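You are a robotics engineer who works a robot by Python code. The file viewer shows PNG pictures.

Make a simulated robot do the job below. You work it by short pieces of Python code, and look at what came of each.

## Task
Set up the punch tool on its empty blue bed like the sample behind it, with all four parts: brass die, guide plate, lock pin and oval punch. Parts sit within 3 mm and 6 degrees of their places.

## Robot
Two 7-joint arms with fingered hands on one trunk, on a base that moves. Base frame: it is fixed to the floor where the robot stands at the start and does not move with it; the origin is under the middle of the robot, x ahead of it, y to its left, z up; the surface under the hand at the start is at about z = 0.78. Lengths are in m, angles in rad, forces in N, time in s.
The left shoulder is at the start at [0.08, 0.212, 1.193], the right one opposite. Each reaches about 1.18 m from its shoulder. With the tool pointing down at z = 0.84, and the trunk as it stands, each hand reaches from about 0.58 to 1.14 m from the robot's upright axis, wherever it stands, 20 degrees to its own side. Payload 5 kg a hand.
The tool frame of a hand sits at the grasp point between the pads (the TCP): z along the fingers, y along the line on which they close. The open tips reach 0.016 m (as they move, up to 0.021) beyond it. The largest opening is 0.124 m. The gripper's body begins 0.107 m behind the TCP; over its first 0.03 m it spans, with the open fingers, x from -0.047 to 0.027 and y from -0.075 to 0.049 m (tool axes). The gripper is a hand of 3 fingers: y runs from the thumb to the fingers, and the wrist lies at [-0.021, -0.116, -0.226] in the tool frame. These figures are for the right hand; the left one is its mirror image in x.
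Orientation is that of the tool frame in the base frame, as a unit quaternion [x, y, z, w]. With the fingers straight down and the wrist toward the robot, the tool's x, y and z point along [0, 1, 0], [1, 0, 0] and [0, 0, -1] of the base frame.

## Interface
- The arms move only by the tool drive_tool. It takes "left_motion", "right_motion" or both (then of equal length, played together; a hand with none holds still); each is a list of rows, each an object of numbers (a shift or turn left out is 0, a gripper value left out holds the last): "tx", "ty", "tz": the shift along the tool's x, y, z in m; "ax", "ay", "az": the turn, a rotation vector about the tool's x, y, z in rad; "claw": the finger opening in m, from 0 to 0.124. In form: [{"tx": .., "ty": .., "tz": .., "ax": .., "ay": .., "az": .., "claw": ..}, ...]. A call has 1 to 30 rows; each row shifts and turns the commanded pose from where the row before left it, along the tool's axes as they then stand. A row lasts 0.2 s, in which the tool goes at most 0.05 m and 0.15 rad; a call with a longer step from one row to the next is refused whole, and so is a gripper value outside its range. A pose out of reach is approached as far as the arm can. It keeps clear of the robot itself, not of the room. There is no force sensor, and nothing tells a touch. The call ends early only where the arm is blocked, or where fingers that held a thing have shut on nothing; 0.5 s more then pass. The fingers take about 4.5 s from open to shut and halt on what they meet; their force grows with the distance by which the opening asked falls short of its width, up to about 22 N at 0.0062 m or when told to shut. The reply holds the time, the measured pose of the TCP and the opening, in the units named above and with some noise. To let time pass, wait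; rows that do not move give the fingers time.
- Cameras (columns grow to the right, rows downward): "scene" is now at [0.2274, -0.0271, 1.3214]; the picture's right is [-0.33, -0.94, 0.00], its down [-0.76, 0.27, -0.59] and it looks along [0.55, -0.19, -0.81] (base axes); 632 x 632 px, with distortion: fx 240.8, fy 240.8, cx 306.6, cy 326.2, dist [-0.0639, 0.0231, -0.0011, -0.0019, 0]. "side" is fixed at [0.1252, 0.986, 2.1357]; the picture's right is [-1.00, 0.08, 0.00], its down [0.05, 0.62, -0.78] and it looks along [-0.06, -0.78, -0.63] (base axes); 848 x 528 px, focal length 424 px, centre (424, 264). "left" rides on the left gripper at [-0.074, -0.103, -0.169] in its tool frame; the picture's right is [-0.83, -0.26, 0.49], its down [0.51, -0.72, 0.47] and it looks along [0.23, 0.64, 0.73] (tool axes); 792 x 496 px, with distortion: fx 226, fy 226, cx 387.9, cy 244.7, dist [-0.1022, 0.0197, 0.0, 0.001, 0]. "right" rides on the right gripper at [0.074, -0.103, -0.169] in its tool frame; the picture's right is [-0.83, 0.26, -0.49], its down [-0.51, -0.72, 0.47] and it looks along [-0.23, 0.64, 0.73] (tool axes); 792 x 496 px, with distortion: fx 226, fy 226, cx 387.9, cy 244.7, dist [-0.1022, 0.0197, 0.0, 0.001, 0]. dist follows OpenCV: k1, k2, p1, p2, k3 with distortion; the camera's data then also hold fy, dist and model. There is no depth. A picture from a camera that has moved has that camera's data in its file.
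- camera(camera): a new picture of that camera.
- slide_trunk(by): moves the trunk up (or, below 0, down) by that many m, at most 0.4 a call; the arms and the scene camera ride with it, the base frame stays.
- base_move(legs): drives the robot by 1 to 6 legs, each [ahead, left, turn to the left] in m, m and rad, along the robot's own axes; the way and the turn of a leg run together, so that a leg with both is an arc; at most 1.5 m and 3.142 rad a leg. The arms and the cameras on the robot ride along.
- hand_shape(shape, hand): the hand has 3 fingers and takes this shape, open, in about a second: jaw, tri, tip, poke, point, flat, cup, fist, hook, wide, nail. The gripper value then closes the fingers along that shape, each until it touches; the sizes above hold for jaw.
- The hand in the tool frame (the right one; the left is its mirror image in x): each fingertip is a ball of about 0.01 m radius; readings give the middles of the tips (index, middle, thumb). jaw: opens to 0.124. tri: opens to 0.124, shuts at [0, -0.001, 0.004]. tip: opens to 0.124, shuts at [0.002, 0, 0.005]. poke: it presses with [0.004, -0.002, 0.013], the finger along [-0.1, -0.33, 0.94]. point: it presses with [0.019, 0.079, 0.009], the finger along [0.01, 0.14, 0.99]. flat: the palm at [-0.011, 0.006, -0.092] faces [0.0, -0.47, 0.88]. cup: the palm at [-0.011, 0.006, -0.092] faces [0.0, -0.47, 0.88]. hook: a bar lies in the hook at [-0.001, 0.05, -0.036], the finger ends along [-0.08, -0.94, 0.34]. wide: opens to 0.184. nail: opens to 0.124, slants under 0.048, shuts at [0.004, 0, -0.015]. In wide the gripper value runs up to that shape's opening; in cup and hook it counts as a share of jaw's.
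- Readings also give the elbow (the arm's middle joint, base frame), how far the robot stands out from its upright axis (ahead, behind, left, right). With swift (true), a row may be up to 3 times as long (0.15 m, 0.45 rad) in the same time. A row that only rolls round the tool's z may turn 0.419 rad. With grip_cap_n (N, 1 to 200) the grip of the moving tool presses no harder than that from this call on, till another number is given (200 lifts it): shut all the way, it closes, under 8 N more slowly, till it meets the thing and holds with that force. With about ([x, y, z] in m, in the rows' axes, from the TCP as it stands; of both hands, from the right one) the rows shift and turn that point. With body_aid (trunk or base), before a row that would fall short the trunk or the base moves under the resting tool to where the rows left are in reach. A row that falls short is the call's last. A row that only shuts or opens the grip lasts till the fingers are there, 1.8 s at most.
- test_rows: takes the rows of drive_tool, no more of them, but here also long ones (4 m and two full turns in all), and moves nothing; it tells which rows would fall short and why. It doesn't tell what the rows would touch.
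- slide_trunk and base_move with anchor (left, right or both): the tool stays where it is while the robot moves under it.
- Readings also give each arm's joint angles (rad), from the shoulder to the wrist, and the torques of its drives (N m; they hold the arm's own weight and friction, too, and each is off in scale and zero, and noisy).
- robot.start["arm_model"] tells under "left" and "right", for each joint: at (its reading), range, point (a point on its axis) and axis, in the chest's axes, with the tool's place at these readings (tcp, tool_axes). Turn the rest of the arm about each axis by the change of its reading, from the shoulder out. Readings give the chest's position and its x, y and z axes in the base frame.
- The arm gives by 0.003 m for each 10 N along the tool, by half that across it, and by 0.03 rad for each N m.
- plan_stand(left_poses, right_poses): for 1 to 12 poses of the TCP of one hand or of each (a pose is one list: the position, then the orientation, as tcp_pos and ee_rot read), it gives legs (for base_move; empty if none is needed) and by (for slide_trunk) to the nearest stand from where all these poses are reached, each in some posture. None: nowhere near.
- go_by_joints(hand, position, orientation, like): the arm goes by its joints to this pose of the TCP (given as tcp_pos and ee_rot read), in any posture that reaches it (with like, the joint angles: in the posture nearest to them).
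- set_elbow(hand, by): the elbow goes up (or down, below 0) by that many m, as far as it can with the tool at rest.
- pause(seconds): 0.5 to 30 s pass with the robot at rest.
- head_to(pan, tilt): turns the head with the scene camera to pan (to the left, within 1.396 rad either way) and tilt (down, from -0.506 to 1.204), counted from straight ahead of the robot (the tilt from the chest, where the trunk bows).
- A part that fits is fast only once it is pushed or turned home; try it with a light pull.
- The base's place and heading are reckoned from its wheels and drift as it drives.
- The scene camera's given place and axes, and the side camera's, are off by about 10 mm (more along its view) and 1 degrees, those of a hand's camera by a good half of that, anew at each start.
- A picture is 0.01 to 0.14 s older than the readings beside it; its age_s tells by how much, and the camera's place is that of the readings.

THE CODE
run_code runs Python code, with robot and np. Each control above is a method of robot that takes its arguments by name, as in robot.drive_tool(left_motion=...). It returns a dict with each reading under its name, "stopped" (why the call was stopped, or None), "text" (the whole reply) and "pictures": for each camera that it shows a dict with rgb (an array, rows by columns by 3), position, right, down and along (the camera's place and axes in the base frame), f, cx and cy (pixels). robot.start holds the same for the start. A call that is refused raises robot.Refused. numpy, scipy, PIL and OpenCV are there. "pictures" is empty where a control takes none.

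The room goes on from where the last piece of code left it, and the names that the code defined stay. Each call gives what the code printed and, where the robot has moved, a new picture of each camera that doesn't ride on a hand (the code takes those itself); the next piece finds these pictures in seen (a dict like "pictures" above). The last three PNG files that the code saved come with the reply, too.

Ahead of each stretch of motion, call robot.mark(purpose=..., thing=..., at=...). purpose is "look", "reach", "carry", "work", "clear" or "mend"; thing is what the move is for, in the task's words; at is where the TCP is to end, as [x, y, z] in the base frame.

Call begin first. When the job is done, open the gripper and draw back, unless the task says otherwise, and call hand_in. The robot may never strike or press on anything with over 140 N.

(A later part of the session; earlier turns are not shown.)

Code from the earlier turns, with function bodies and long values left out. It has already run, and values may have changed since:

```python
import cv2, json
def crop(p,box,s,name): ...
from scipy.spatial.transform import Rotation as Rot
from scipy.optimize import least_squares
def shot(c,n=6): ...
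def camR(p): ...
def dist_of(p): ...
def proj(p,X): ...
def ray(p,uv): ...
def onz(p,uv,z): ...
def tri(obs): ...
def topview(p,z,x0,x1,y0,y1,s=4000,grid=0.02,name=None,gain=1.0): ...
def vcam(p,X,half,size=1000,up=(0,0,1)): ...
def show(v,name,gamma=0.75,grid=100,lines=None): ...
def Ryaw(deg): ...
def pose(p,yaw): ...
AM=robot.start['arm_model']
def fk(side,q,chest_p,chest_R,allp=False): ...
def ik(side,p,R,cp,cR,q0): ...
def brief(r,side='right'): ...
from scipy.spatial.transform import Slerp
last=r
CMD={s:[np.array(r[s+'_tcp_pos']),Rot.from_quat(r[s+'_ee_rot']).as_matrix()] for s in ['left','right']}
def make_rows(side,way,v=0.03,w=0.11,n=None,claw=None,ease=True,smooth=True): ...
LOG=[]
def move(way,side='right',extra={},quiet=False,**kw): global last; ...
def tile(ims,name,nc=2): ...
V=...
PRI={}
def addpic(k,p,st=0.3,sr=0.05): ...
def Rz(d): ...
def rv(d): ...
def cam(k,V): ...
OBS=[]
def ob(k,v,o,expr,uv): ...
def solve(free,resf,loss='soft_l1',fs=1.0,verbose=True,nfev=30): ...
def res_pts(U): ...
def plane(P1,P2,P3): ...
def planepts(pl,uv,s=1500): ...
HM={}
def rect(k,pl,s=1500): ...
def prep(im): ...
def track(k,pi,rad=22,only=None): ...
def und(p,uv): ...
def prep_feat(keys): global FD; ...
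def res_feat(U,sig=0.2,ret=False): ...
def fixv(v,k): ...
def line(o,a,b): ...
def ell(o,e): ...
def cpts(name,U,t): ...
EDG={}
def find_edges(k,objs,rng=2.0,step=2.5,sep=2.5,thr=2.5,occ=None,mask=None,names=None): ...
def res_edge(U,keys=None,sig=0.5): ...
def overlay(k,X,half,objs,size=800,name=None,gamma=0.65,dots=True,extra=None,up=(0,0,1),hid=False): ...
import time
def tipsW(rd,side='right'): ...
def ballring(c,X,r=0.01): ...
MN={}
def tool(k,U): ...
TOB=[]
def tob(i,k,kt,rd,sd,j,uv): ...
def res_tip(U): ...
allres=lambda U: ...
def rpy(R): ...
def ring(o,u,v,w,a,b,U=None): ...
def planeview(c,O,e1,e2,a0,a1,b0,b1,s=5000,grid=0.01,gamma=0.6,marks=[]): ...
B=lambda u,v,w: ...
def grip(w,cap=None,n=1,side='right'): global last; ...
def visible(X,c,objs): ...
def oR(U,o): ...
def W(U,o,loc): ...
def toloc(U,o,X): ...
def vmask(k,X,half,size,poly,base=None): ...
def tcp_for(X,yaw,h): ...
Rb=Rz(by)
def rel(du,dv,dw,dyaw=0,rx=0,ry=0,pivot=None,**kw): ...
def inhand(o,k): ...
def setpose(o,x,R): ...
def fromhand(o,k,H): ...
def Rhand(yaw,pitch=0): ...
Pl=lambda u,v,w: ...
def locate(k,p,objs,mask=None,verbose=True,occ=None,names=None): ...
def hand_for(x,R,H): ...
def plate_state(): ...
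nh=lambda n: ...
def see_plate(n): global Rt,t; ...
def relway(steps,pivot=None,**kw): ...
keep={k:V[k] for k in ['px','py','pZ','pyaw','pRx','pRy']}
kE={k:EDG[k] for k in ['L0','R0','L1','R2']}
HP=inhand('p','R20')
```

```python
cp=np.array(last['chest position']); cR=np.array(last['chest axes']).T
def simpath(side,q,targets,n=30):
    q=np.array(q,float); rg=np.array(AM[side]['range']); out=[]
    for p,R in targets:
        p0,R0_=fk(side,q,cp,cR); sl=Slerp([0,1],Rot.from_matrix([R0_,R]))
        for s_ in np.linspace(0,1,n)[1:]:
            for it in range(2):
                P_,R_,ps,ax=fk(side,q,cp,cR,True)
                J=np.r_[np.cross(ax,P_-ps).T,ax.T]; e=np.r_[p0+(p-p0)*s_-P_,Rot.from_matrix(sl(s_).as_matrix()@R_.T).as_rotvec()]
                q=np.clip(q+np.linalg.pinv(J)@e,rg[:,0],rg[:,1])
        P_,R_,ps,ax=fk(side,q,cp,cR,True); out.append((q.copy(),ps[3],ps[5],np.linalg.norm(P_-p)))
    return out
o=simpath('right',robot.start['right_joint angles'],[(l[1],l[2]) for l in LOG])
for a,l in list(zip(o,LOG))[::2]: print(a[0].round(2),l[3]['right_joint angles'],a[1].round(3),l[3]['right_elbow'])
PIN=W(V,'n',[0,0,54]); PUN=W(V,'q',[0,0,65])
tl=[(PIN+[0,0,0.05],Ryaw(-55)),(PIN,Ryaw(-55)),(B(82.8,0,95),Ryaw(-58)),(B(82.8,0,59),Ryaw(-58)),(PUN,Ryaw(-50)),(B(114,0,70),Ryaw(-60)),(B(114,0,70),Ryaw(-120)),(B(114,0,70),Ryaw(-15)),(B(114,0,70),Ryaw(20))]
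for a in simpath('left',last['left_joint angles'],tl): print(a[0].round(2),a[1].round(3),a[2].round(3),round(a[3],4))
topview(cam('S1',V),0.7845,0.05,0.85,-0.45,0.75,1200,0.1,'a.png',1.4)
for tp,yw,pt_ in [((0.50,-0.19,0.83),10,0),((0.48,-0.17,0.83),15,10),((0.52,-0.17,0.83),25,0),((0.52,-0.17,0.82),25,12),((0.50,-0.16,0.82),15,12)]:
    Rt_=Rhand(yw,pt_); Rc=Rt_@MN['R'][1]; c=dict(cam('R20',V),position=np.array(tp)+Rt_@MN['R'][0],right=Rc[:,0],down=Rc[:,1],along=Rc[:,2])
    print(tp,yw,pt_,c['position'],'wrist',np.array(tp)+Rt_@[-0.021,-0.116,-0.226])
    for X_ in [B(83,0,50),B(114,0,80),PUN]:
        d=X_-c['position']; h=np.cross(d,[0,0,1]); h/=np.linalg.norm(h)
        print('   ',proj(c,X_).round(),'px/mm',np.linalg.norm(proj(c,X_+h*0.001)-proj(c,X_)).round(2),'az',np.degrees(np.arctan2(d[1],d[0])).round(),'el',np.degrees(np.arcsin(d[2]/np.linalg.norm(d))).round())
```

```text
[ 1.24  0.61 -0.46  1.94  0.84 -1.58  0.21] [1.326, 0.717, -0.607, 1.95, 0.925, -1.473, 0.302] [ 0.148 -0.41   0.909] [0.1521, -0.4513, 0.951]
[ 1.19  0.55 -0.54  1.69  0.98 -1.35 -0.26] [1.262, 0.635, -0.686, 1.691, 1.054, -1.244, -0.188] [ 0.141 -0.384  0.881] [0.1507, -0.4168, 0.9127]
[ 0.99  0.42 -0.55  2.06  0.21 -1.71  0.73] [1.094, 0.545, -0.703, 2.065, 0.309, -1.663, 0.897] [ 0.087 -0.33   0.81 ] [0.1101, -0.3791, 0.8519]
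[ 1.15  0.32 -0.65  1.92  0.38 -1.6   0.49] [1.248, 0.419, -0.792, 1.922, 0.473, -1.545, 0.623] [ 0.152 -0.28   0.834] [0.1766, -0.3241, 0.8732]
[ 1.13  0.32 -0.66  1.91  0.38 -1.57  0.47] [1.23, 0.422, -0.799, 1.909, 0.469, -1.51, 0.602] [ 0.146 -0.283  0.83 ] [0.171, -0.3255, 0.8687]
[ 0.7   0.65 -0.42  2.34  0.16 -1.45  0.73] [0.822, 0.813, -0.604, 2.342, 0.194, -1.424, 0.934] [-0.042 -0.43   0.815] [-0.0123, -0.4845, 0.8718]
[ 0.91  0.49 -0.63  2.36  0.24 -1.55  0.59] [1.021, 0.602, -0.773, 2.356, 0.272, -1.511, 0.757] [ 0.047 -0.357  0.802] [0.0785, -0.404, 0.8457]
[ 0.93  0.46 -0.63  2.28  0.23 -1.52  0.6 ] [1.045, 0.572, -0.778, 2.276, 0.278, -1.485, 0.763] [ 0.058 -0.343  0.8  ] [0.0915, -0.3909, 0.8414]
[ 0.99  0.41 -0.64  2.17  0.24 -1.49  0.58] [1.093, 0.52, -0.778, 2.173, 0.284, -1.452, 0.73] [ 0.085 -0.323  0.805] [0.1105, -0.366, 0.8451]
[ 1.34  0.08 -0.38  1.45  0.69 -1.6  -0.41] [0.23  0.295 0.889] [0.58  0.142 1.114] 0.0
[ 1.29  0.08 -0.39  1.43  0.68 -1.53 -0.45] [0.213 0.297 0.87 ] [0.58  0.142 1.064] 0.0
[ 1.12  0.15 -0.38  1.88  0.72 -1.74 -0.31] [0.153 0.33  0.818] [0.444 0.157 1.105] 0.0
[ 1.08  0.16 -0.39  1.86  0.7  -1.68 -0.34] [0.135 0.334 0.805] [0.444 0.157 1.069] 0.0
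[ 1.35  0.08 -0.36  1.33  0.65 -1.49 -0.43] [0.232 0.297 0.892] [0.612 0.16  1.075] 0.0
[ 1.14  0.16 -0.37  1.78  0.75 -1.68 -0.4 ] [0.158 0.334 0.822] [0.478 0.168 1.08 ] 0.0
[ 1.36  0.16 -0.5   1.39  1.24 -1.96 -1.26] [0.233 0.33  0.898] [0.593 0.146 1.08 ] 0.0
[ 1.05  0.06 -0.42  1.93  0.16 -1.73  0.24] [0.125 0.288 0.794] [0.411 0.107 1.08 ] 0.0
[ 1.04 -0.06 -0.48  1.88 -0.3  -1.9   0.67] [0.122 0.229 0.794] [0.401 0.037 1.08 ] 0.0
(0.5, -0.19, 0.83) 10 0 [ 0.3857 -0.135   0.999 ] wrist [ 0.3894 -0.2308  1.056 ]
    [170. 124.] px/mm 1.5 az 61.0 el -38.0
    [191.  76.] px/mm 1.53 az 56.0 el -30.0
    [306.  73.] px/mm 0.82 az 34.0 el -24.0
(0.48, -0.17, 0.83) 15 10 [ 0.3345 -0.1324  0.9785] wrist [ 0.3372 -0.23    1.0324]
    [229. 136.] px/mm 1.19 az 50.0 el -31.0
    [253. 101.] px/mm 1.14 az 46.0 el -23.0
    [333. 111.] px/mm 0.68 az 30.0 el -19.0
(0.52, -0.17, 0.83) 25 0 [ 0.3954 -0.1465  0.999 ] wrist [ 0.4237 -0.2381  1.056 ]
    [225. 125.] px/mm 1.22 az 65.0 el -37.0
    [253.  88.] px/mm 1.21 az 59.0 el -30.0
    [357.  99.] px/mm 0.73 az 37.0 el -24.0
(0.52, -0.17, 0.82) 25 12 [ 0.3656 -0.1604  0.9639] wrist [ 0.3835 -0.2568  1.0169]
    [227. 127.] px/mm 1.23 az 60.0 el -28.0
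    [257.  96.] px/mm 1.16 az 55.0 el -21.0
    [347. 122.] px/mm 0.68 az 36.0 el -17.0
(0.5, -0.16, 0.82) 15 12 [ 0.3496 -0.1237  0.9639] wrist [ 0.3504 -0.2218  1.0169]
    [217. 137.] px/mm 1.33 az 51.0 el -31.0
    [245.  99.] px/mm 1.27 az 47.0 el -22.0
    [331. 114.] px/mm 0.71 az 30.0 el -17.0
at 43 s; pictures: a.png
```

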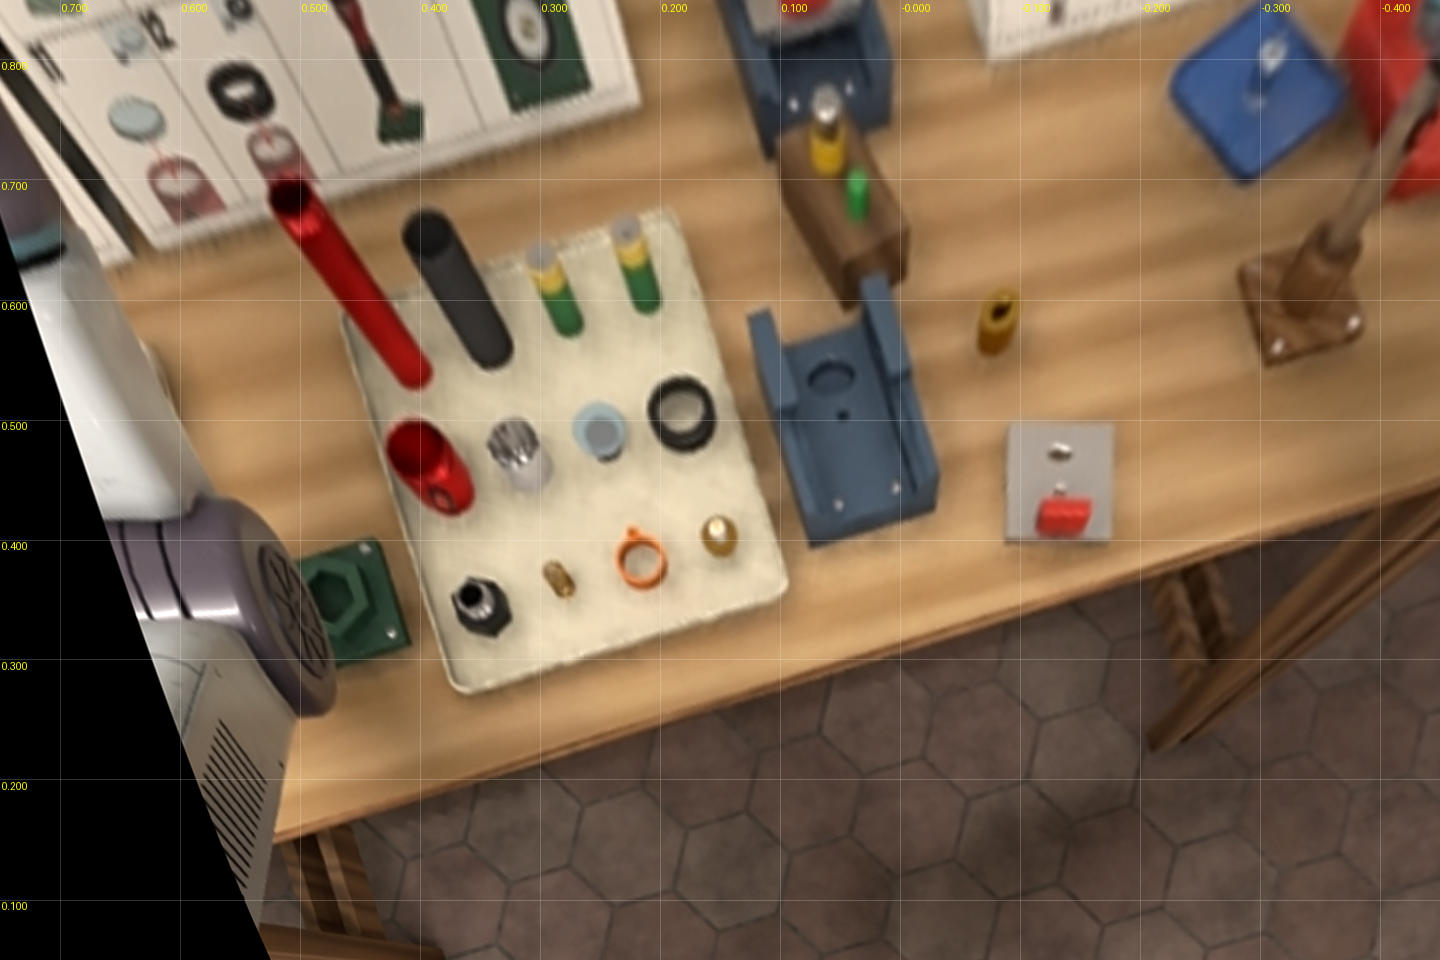

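```python
park=np.array([0.51,-0.165,0.825])
robot.mark(purpose='clear',thing='guide plate',at=list(map(float,park)))
r=grip(0.034)
p0,R0c=CMD['right']
r=move([(p0+[-0.001,0,0.036],R0c),(p0+[0.015,-0.07,0.042],Rhand(15,12)),(park+[-0.008,0.03,0.02],Rhand(15,12)),(park,Rhand(15,12))],v=0.028)
R22=shot('right'); L22=shot('left')
locate('R22',R22,'bk',occ='bpk'); locate('L22',L22,'bsk',occ='bspk')
V.update(pZ=V['hl'],pRx=0,pRy=0)
for rng in (1.5,1):
    print(find_edges('R22','p',rng,step=2,occ='bp',names=nh),find_edges('L22','p',rng*2,step=4,sep=4,occ='bp',names=nh))
    solve('px py pyaw pZ'.split(),lambda U:np.r_[res_edge(U,['R22']),res_edge(U,['L22'],1.0)],verbose=rng==1)
plate_state(); print('holes',toloc(V,'b',W(V,'p',[[V['ph'],0,8],[V['po'],0,8]])))
tile([overlay(k,Pl(50,0,7),0.07,'pb',900,dots=False) for k in ['R22','L22']],'a.png')
crop(R22,(0,0,792,496),2,'b.png')
def ik_el(side,p,R,q0,ez):
    rg=np.array(AM[side]['range'])
    def f(q):
        P_,R_,ps,ax=fk(side,q,cp,cR,True)
        return np.r_[(P_-p)*100,Rot.from_matrix(R_@R.T).as_rotvec()*30,(ps[3][2]-ez)*10]
    s=least_squares(f,np.clip(q0,rg[:,0]+.01,rg[:,1]-.01),bounds=(rg[:,0],rg[:,1])); return s.x,s.fun
ql=np.array(last['left_joint angles'])
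for dz in (0.06,0.10):
    q,e=ik_el('left',*fk('left',ql,cp,cR),ql,0.942+dz); print(dz,q,e)
    for a in simpath('left',q,tl): print(a[0].round(2),a[1].round(3),a[2].round(3),round(a[3],4))
```

```text
stopped None t 44.1
right pos [0.4606, 0.0418, 0.8417] rpy [  0.84 -11.65  15.02] w 0.0328
 tips [[0.0087, 0.027, 0.0047], [-0.0145, 0.0263, 0.0054], [0.0, -0.0275, 0.0025]]
 q [1.094, 0.518, -0.778, 2.171, 0.284, -1.452, 0.73]
 tau [30.34, 7.1, 12.22, 8.83, -0.63, 1.05, 0.17]
 elbow [0.1123, -0.3669, 0.8451] chest [-0.156, 0.0601, 1.2038] base [-0.2161, 0.0596, 0.003]
stopped None t 47.1
right pos [0.5102, -0.1651, 0.8265] rpy [ -0.19 -12.01  14.97] w 0.033
 tips [[0.0087, 0.027, 0.0047], [-0.0145, 0.0263, 0.0054], [-0.0002, -0.0283, 0.0049]]
 q [0.974, 0.853, -0.545, 2.07, 0.585, -1.119, 0.536]
 tau [27.89, 19.86, 14.9, 7.96, -0.45, 1.1, 0.36]
 elbow [0.0318, -0.5024, 0.91] chest [-0.156, 0.06, 1.204] base [-0.2161, 0.0596, 0.003]
 rows 13 meas-cmd mm [ 0.2 -0.1  1.5] deg [-0.17 -0.05 -0.07]
R22 feat 33 edges 512 e [ 0.52 -0.81 -0.53  0.03 -0.    0.12] res 0.26
 true tcp [ 512.0984 -162.8125  827.5204] rpy [ -0.0185 -12.088   15.0593] true-cmd [2.0984 2.1875 2.5204]
L22 feat 79 edges 576 e [ 0.6   0.62 -0.69  0.09 -0.01 -0.14] res 0.22
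197 50
188 52
rms 0.33210496670423467 244
px 449.55±0.08; py 36.56±0.14; pyaw 17.08±0.11; pZ 34.43±0.10
[[ 43.7328  44.0399  34.4315]
 [ 43.7375 -43.0801  34.4315]
 [139.8328  44.0451  34.4315]
 [139.8375 -43.0749  34.4315]] rot [0.     0.     0.0031]
holes [[ 82.6824   0.482   42.4315]
 [114.4096   0.4838  42.4315]]
0.06 [ 1.515   0.6231 -0.3952  1.7939  0.7196 -1.8368  0.4664] [ 0.  0.  0.  0.  0.  0. -0.]
[ 1.46  0.27 -0.67  1.45  0.94 -1.42 -0.25] [0.25  0.378 0.935] [0.58  0.142 1.114] 0.0
[ 1.4   0.27 -0.68  1.43  0.92 -1.36 -0.28] [0.236 0.378 0.915] [0.58  0.142 1.064] 0.0
[ 1.27  0.4  -0.66  1.88  0.94 -1.51 -0.09] [0.185 0.439 0.882] [0.444 0.157 1.105] 0.0
[ 1.23  0.41 -0.67  1.86  0.92 -1.46 -0.12] [0.169 0.441 0.869] [0.444 0.157 1.069] 0.0
[ 1.45  0.26 -0.66  1.33  0.9  -1.34 -0.27] [0.25  0.373 0.933] [0.612 0.16  1.075] 0.0
[ 1.28  0.4  -0.66  1.78  0.97 -1.46 -0.2 ] [0.186 0.437 0.883] [0.478 0.168 1.08 ] 0.0
[ 1.48  0.31 -0.76  1.39  1.48 -1.77 -1.22] [0.251 0.393 0.943] [0.593 0.146 1.08 ] 0.0
[ 1.21  0.32 -0.69  1.93  0.4  -1.64  0.56] [0.171 0.402 0.852] [0.411 0.107 1.08 ] 0.0
[ 1.21  0.18 -0.72  1.88  0.02 -1.94  1.  ] [0.178 0.336 0.84 ] [0.401 0.037 1.08 ] 0.0
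0.1 [ 1.5925  0.7396 -0.5592  1.7939  0.8443 -1.7373  0.5688] [-0.  0. -0. -0.  0.  0. -0.]
[ 1.52  0.34 -0.81  1.45  1.04 -1.33 -0.19] [0.259 0.408 0.964] [0.58  0.142 1.114] 0.0
[ 1.47  0.34 -0.82  1.43  1.01 -1.27 -0.22] [0.246 0.407 0.943] [0.58  0.142 1.064] 0.0
[ 1.37  0.49 -0.8   1.88  1.02 -1.4  -0.02] [0.198 0.477 0.922] [0.444 0.157 1.105] 0.0
[ 1.32  0.5  -0.82  1.86  0.99 -1.35 -0.05] [0.185 0.478 0.907] [0.444 0.157 1.069] 0.0
[ 1.52  0.33 -0.8   1.33  1.   -1.26 -0.21] [0.258 0.401 0.959] [0.612 0.16  1.075] 0.0
[ 1.36  0.49 -0.8   1.78  1.05 -1.35 -0.14] [0.199 0.473 0.92 ] [0.478 0.168 1.08 ] 0.0
[ 1.54  0.36 -0.88  1.39  1.57 -1.68 -1.21] [0.259 0.415 0.968] [0.593 0.146 1.08 ] 0.0
[ 1.3   0.42 -0.83  1.93  0.49 -1.58  0.68] [0.191 0.442 0.89 ] [0.411 0.107 1.08 ] 0.0
[ 1.3   0.27 -0.85  1.88  0.16 -1.93  1.15] [0.202 0.375 0.874] [0.401 0.037 1.08 ] 0.0
at 47 s; pictures: scene, side, a.png, b.png
```

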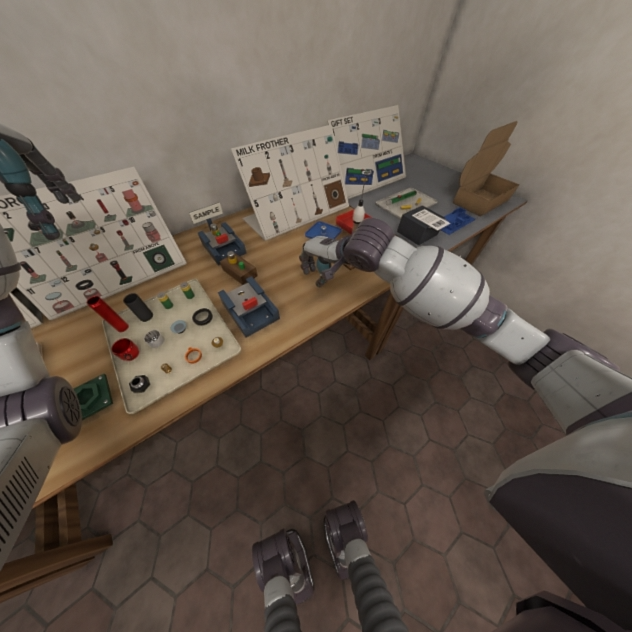

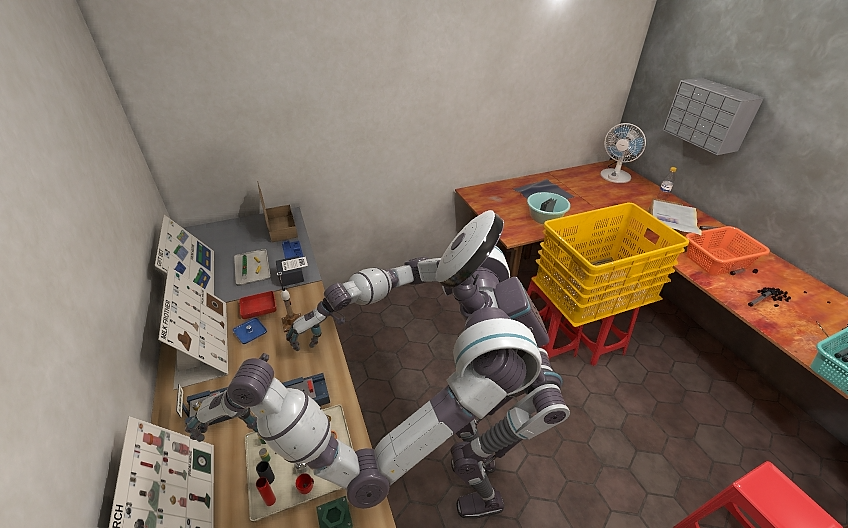

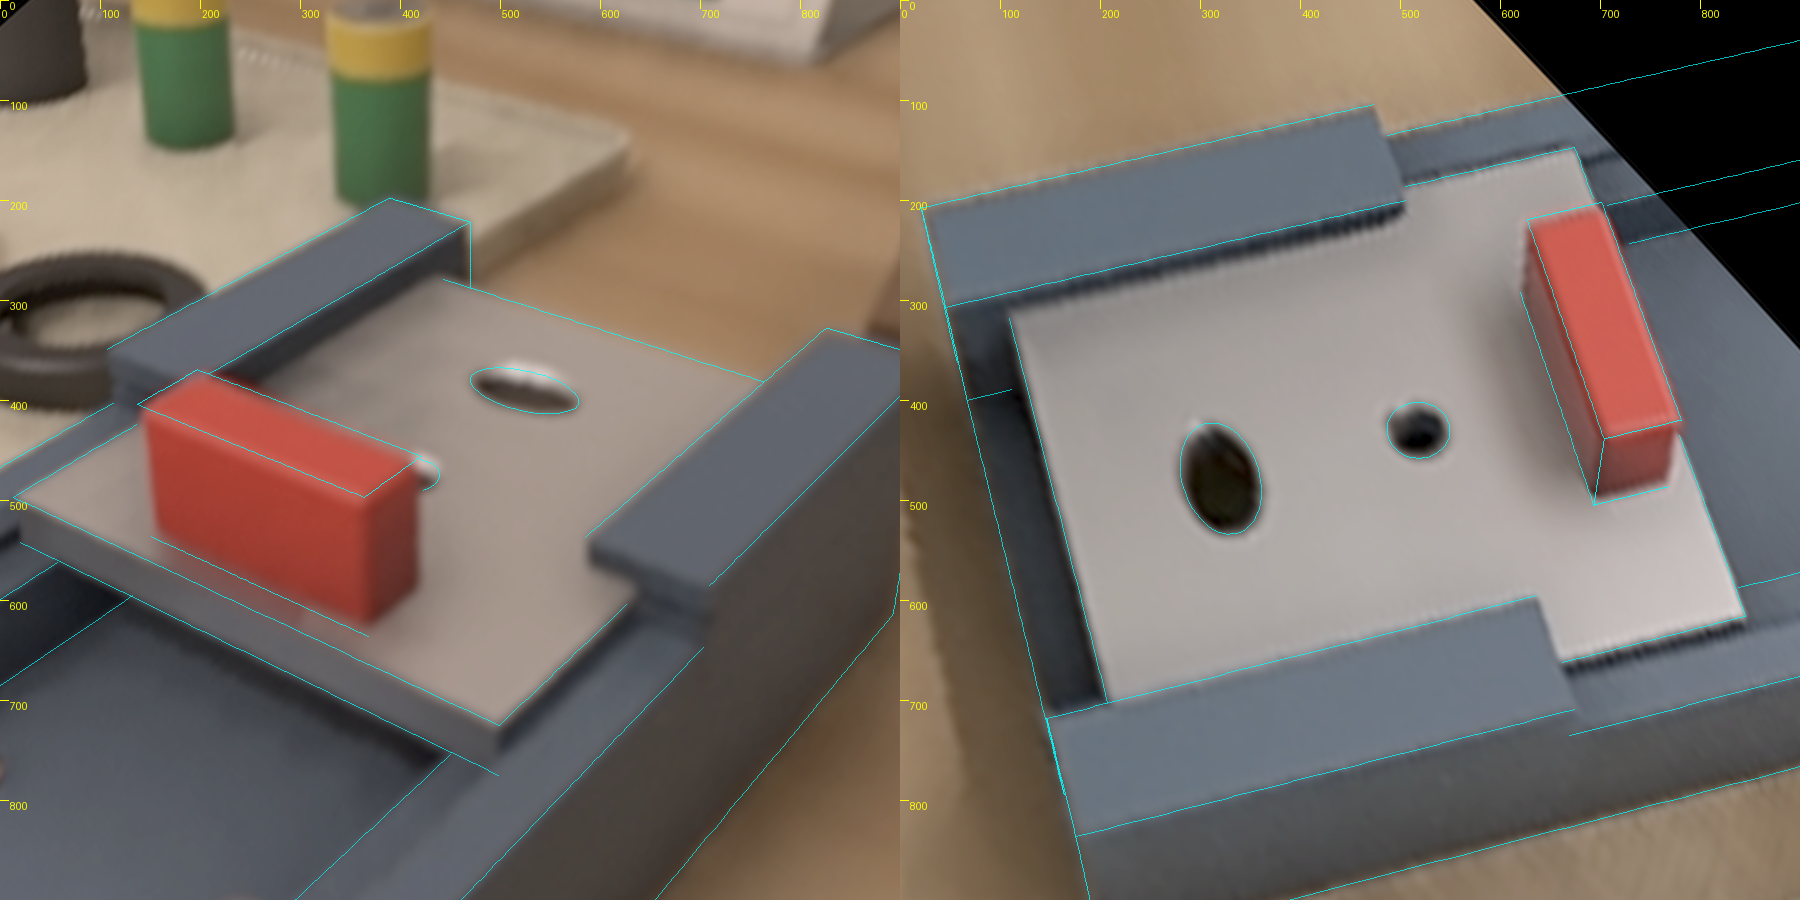

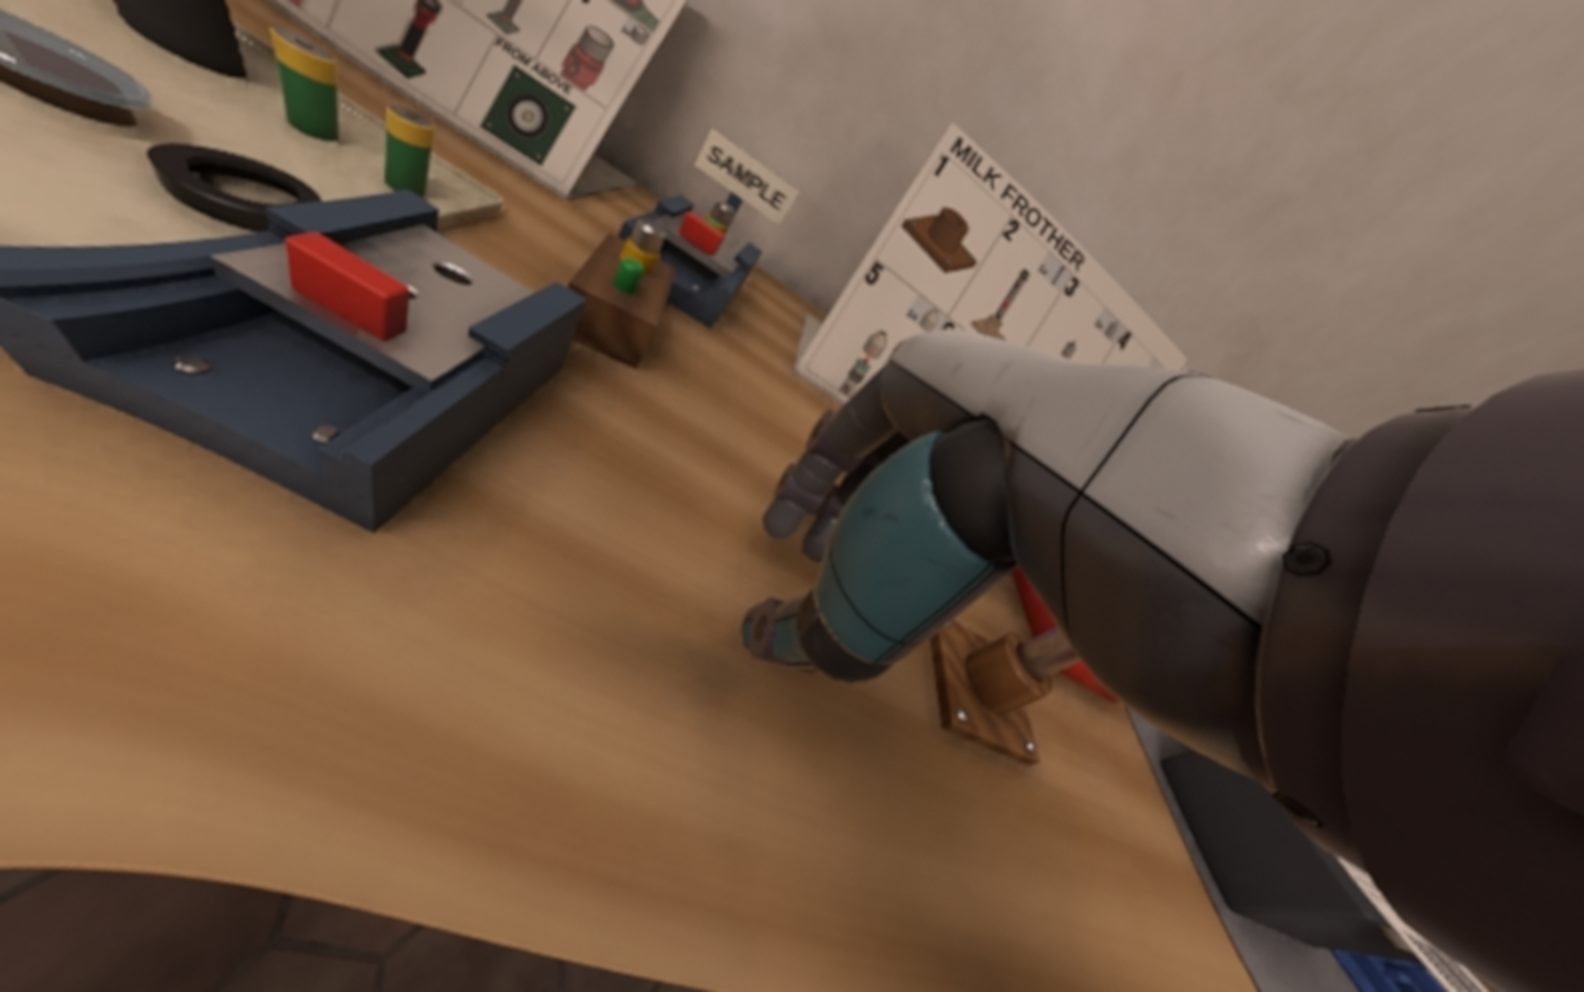

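```python
robot.mark(purpose='reach',thing='lock pin',at=list(map(float,PIN)))
r=robot.set_elbow(hand='left',by=0.12); last=r; brief(r,'left')
ls=[l[3] for l in LOG]
CMD['left']=[np.mean([x['left_tcp_pos'] for x in ls],0),Rot.from_quat([x['left_ee_rot'] for x in ls]).mean().as_matrix()]
print(CMD['left'][0],rpy(CMD['left'][1]))
way=[(PIN+[-0.004,0.05,0.11],-46),(PIN+[-0.003,0,0.048],-56)]
rows,_,_=make_rows('left',way,v=0.03,claw=0.04); print(robot.test_rows(left_motion=rows)['text'])
r=move(way,side='left',v=0.03,claw=0.04)
L23=shot('left'); R23=shot('right')
crop(L23,(0,0,792,496),2,'b.png'); crop(R23,(0,0,792,496),2,'c.png')
```

```text
stopped None t 48.9
left pos [0.5892, 0.3452, 1.0866] rpy [0.08 0.08 0.  ] w 0.1234
 tips [[-0.0084, 0.0709, 0.0043], [0.016, 0.0714, 0.0053], [-0.0005, -0.073, 0.0012]]
 q [1.623, 0.77, -0.611, 1.794, 0.876, -1.71, 0.595]
 tau [42.45, 9.62, 15.97, 5.25, -0.43, 1.05, 0.18]
 elbow [0.1931, 0.5883, 1.0537] chest [-0.1561, 0.0595, 1.2029] base [-0.2161, 0.0596, 0.003]
[0.5892 0.3446 1.0879] [0. 0. 0.]
every row is in reach
left fingertips at the last pose, as now bent (base frame): [[0.659, -0.029, 0.882], [0.679, -0.015, 0.881], [0.586, 0.095, 0.884]]
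stopped None t 52.7
left pos [0.6275, 0.036, 0.8844] rpy [ -0.04   0.25 -55.81] w 0.0406
 tips [[-0.0081, 0.0304, 0.0047], [0.015, 0.0289, 0.0048], [0.0003, -0.0307, 0.0038]]
 q [1.534, 0.354, -0.831, 1.456, 1.065, -1.319, -0.197]
 tau [49.63, 2.24, 14.65, 9.28, 0.32, 1.06, 0.3]
 elbow [0.2604, 0.414, 0.9686] chest [-0.1557, 0.0583, 1.2038] base [-0.2161, 0.0596, 0.003]
 rows 17 meas-cmd mm [ 1.7  1.1 -2. ] deg [0.19 0.18 0.19]
at 53 s; pictures: scene, side, b.png, c.png
```

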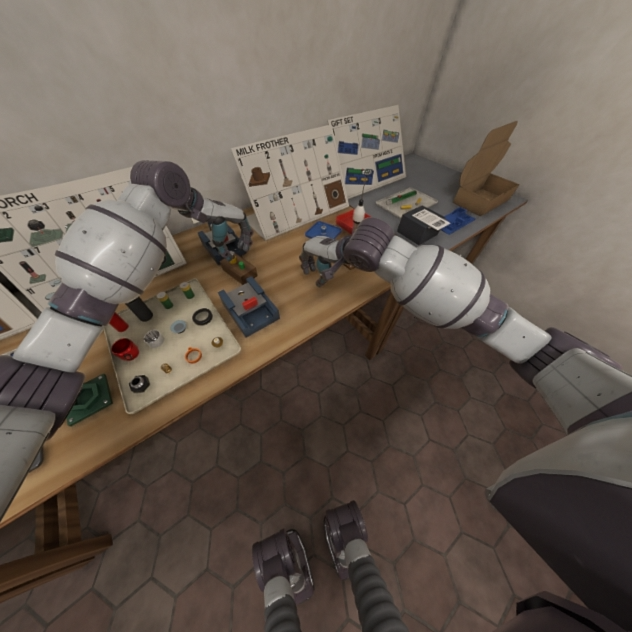

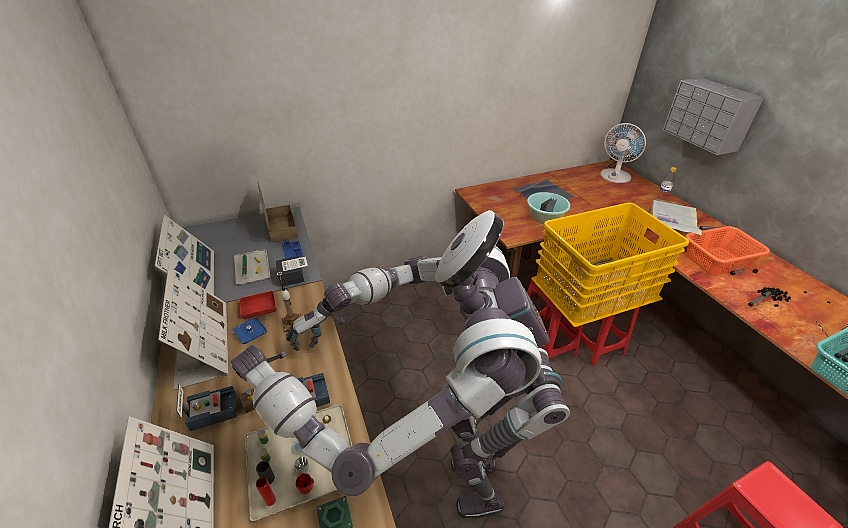

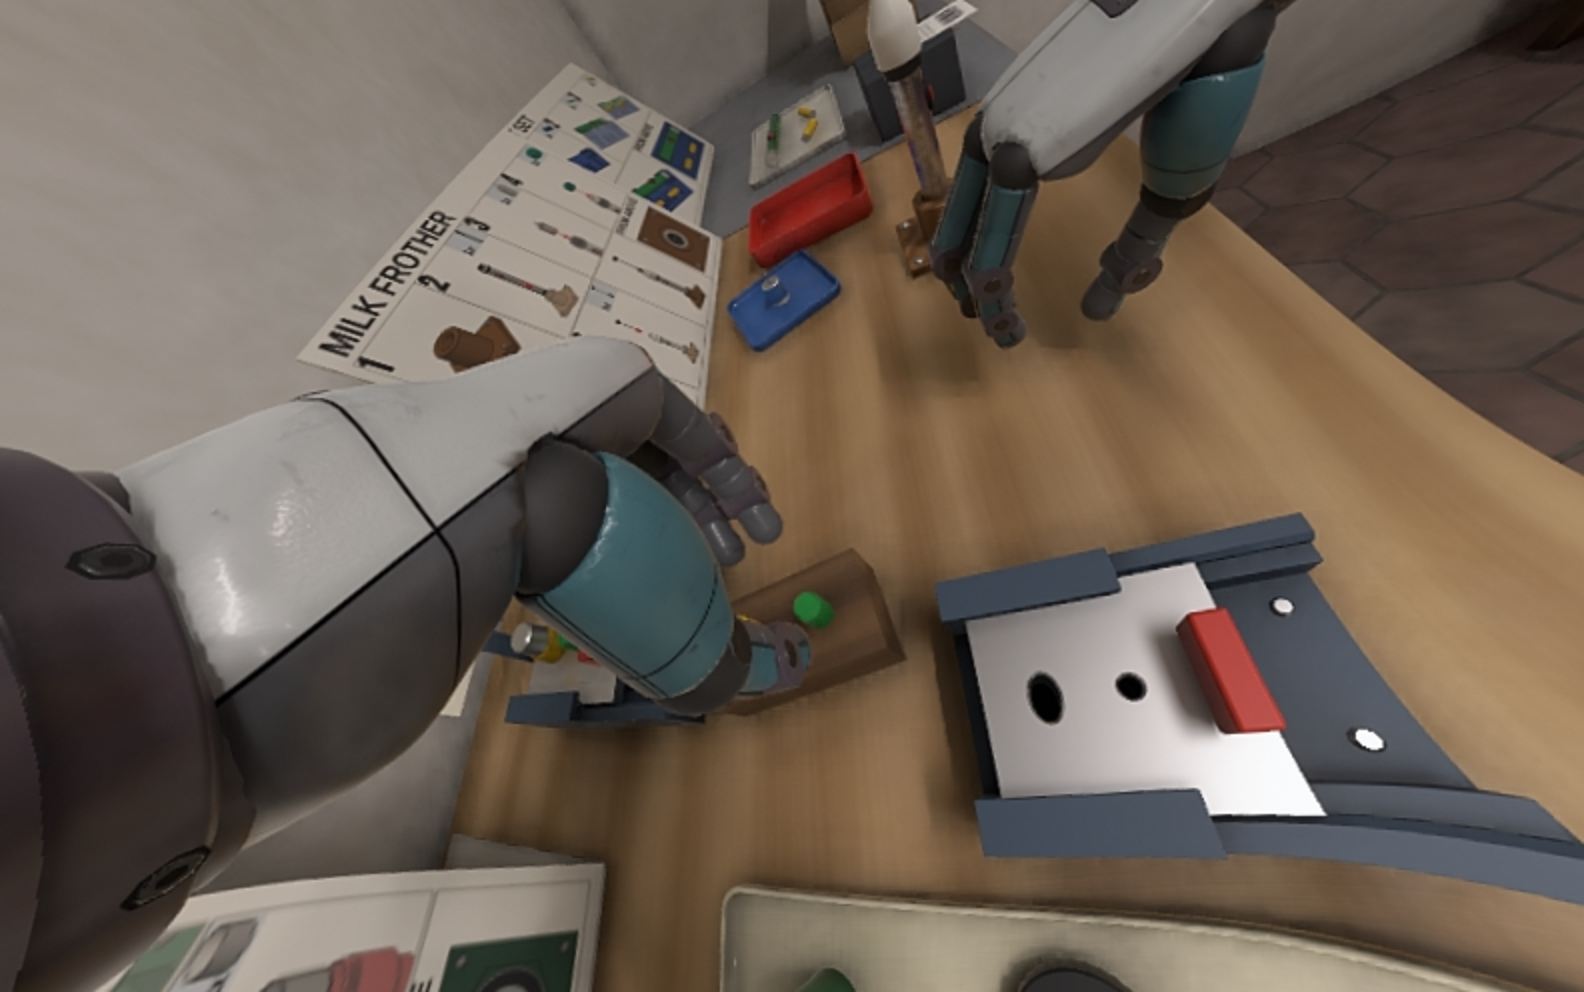

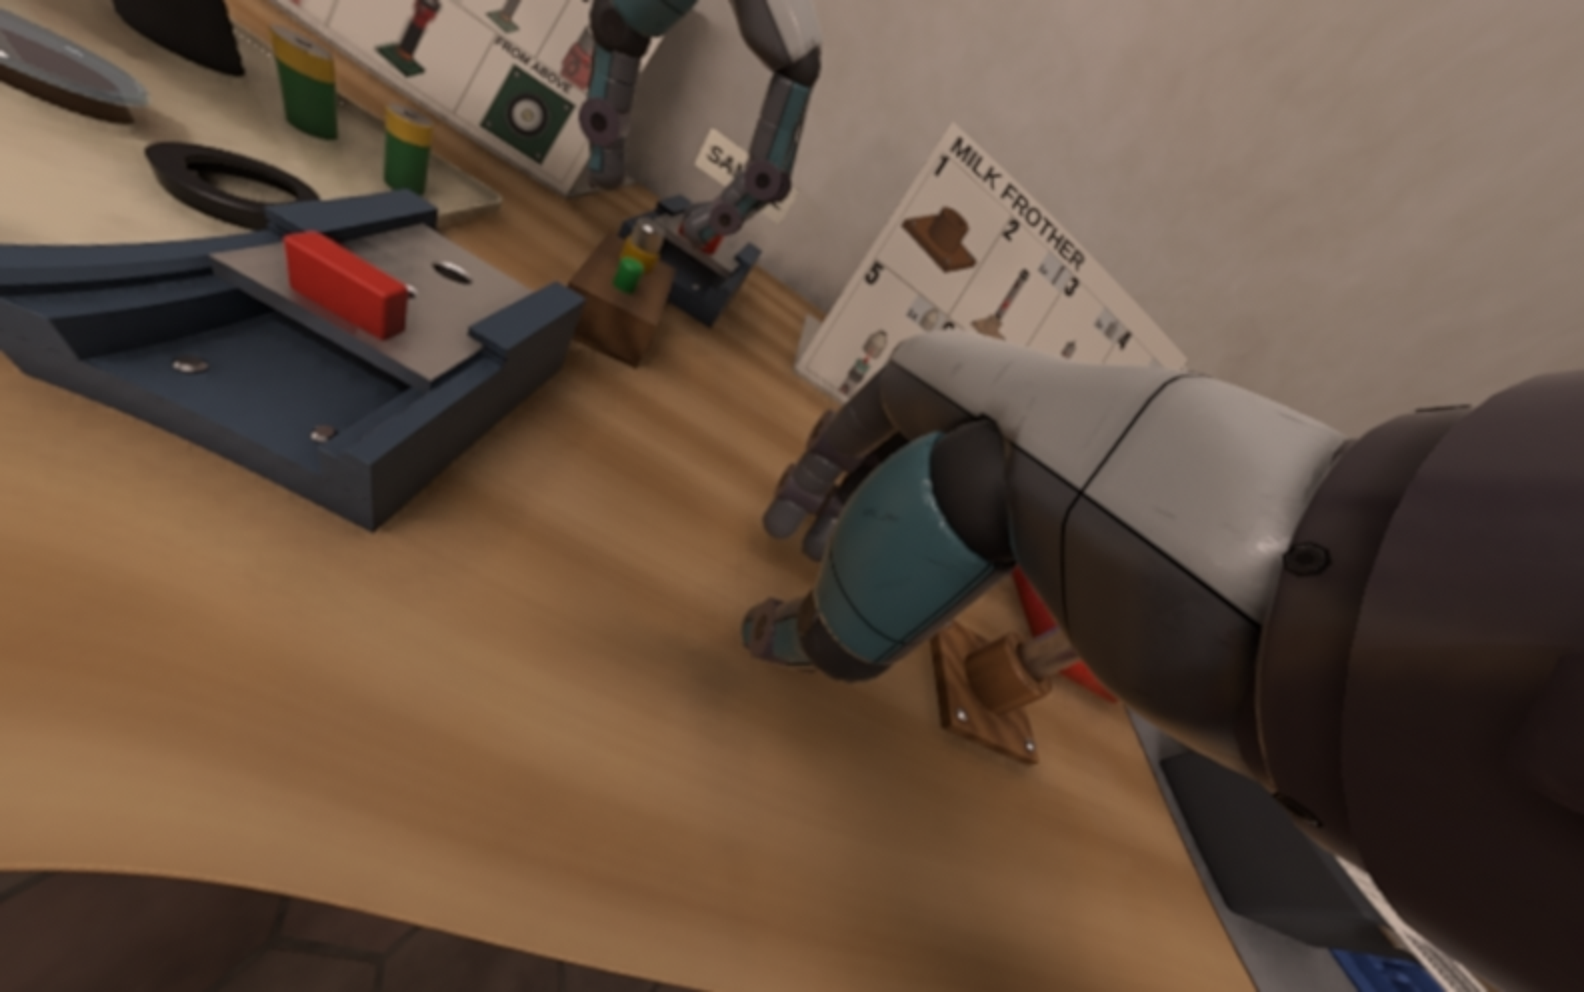

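```python
m=HM['L'].copy(); cv2.fillPoly(m,[(np.array([(640,330),(750,420),(795,530),(745,580),(750,610),(820,625),(825,690),(700,730)])/2).astype(np.int32)],1); HM['L']=m
def ltool(k):
    t,Rt=tool(k,V); print(' left true tcp',t*1000,'rpy',rpy(Rt),'true-cmd',(t-CMD['left'][0])*1000); return t,Rt
locate('L23',L23,'bk',occ='bpk'); locate('R23',R23,'bk',occ='bpk'); t,Rt=ltool('L23')
KEYS=['R0','R1','R2','R3','R4','R5','R8','R14','R22','L0','L1','L22','L23','S0','S1']
OBS[:]=[o for o in OBS if o[1]!='p']
for k in KEYS:
    new=k in ('R22','L22','L23')
    objs='bknq'+('p' if new else '')+('s' if k in ('R0','R1','R2','L0','L1','S0','S1','L22') else '')
    if k=='L23': objs='bknp'
    if k in ('R4','R5','R8'): objs='b'
    find_edges(k,objs,1.2,step=3,names=nh)
prep_feat(KEYS)
free='zt bx by byaw sx sy syaw L Wo Wi hf hl hw ht ul up uh px py pyaw pZ PL PW po ph oa ob rp kx ky kyaw kL kW kH nx ny nz nr qx qy qz qr cr ox oy oyaw fy fz ty tz'.split()+[k for k in V if k[0]=='m']+[f'e{k}_{i}' for k in KEYS for i in range(6)]
for k in KEYS:
    for i in range(6): PRI[f'e{k}_{i}']=(0,0.8 if i<3 else 0.1)
TOB[:]=[x for x in TOB if x[0] in KEYS]
Vold=dict(V); t0=time.time()
s=solve(free,lambda U:np.r_[res_pts(U),res_feat(U,0.12),res_edge(U,KEYS),res_tip(U)],fs=1.5,nfev=8)
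print(time.time()-t0)
for k in KEYS: print(k,(np.median(abs(res_edge(V,[k],1)))*1.48).round(2),np.round([V[f'e{k}_{i}'] for i in range(6)],2))
X,rs=res_feat(V,ret=True); FX=list(zip(FD['FF'],X)); by=V['byaw']; Rb=Rz(by)
t,Rt=ltool('L23'); plate_state(); print('holes',toloc(V,'b',W(V,'p',[[V['ph'],0,8],[V['po'],0,8]])))
locate('R23',R23,'bk',occ='bpk')
T_=t+np.array(last['left_fingertips'])@Rt.T
tile([overlay(k,t-[0,0,0.03],0.07,'knq',900,dots=False,extra=[ballring(cam(k,V),x,0.009) for x in T_]) for k in ['L23','R23']],'a.png')
overlay('L23',B(90,0,42),0.07,'bp',1100,'b.png',dots=False)
```

```text
L23 feat 35 edges 499 e [-1.28  1.64 -1.08  0.07  0.06 -0.01] res 0.33
R23 feat 29 edges 512 e [ 0.55 -0.88 -0.38  0.03 -0.    0.12] res 0.25
 true tcp [ 512.3279 -162.9302  827.4178] rpy [ -0.0813 -12.0651  15.0402] true-cmd [2.3279 2.0698 2.4178]
 left true tcp [628.1165  37.998  884.9268] rpy [ -0.2919   0.2486 -55.8638] true-cmd [ 2.3363  3.0995 -1.5105]
rms 0.5269695231890911 7672
zt 781.89±1.26; bx 407.34±0.58; by 22.62±0.42; byaw 17.07±0.09; sx 730.58±0.77; sy 59.12±0.44; syaw 17.11±0.11; L 149.84±0.22; Wo 55.02±0.08; Wi 35.98±0.05; hf 19.82±0.07; hl 34.51±0.09; hw 40.58±0.10; ht 50.64±0.10; ul 75.02±0.18; up 114.60±0.42; uh 82.45±0.31; px 449.21±0.59; py 36.03±0.38; pyaw 17.12±0.12; pZ 34.63±0.11; PL 96.35±0.17; PW 43.68±0.09; po 70.99±0.16; ph 39.04±0.15; oa 9.86±0.16; ob 6.17±0.15; rp 5.15±0.09; kx 651.48±0.70; ky 46.52±0.36; kyaw 29.21±0.11; kL 55.00±0.10; kW 30.04±0.06; kH 37.70±0.12; nx 629.22±0.69; ny 34.34±0.35; nz 56.72±0.20; nr 7.03±0.06; qx 670.74±0.72; qy 57.49±0.38; qz 68.40±0.20; qr 10.83±0.08; cr 12.50±0.12; ox 2.08±0.67; oy 0.98±0.82; oyaw 0.09±0.06; fy 0.57±0.70; fz 0.12±0.82; ty -0.85±0.51; tz -0.45±0.85; mR0 0.97±0.54; mR1 7.26±0.66; mR2 0.14±1.01; mR3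 0.50±0.06; mR4 -0.27±0.06; mR5 -0.36±0.07; mL0 -0.74±0.48; mL1 0.18±0.60; mL2 6.65±0.98; mL3 -0.26±0.06; mL4 0.45±0.07; mL5 0.12±0.08; mS0 3.71±1.17; mS1 -5.01±1.09; mS2 -8.06±1.23; mS3 -0.77±0.08; mS4 -0.44±0.09; mS5 -0.13±0.10
13.655404806137085
R0 0.19 [ 0.07  0.36 -0.06 -0.01 -0.09  0.03]
R1 0.23 [ 0.36  0.29  0.57 -0.03  0.07  0.  ]
R2 0.17 [-0.3  -0.14  0.86 -0.    0.04 -0.01]
R3 0.21 [-0.96  0.58  0.32 -0.08  0.05  0.01]
R4 0.38 [-0.51  0.   -0.25  0.13 -0.   -0.08]
R5 0.21 [-0.01  0.4  -0.69  0.03 -0.04 -0.07]
R8 0.22 [ 0.87 -0.35  0.31 -0.02 -0.05 -0.1 ]
R14 0.24 [-0.56 -0.9  -1.26  0.03 -0.09  0.06]
R22 0.21 [ 0.45  0.15 -0.13 -0.03  0.05  0.11]
L0 0.18 [-0.37 -0.31  0.39 -0.02  0.   -0.01]
L1 0.16 [-0.17 -0.63  0.28 -0.04 -0.03  0.07]
L22 0.17 [ 0.49  0.02 -0.33  0.03 -0.03 -0.1 ]
L23 0.25 [-0.56  0.66 -0.18  0.04  0.02  0.04]
S0 0.19 [-0.01  0.12 -0.08 -0.01 -0.01 -0.01]
S1 0.16 [ 0.03 -0.15  0.04  0.01  0.01  0.01]
 left true tcp [628.1244  36.7268 884.4326] rpy [ -0.2242   0.2667 -55.873 ] true-cmd [ 2.3442  1.8283 -2.0047]
[[ 43.9277  44.0785  34.6318]
 [ 43.9897 -43.0415  34.6318]
 [140.0276  44.1469  34.6318]
 [140.0896 -42.9731  34.6318]] rot [0.     0.     0.0408]
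holes [[ 83.001    0.5463  42.6318]
 [114.949    0.569   42.6318]]
R23 feat 25 edges 513 e [ 0.5   0.06  0.02 -0.03  0.05  0.11] res 0.24
 true tcp [ 512.1381 -163.7976  826.5901] rpy [ -0.1275 -12.0422  14.9896] true-cmd [2.1381 1.2024 1.5901]
at 53 s; pictures: a.png, b.png
```

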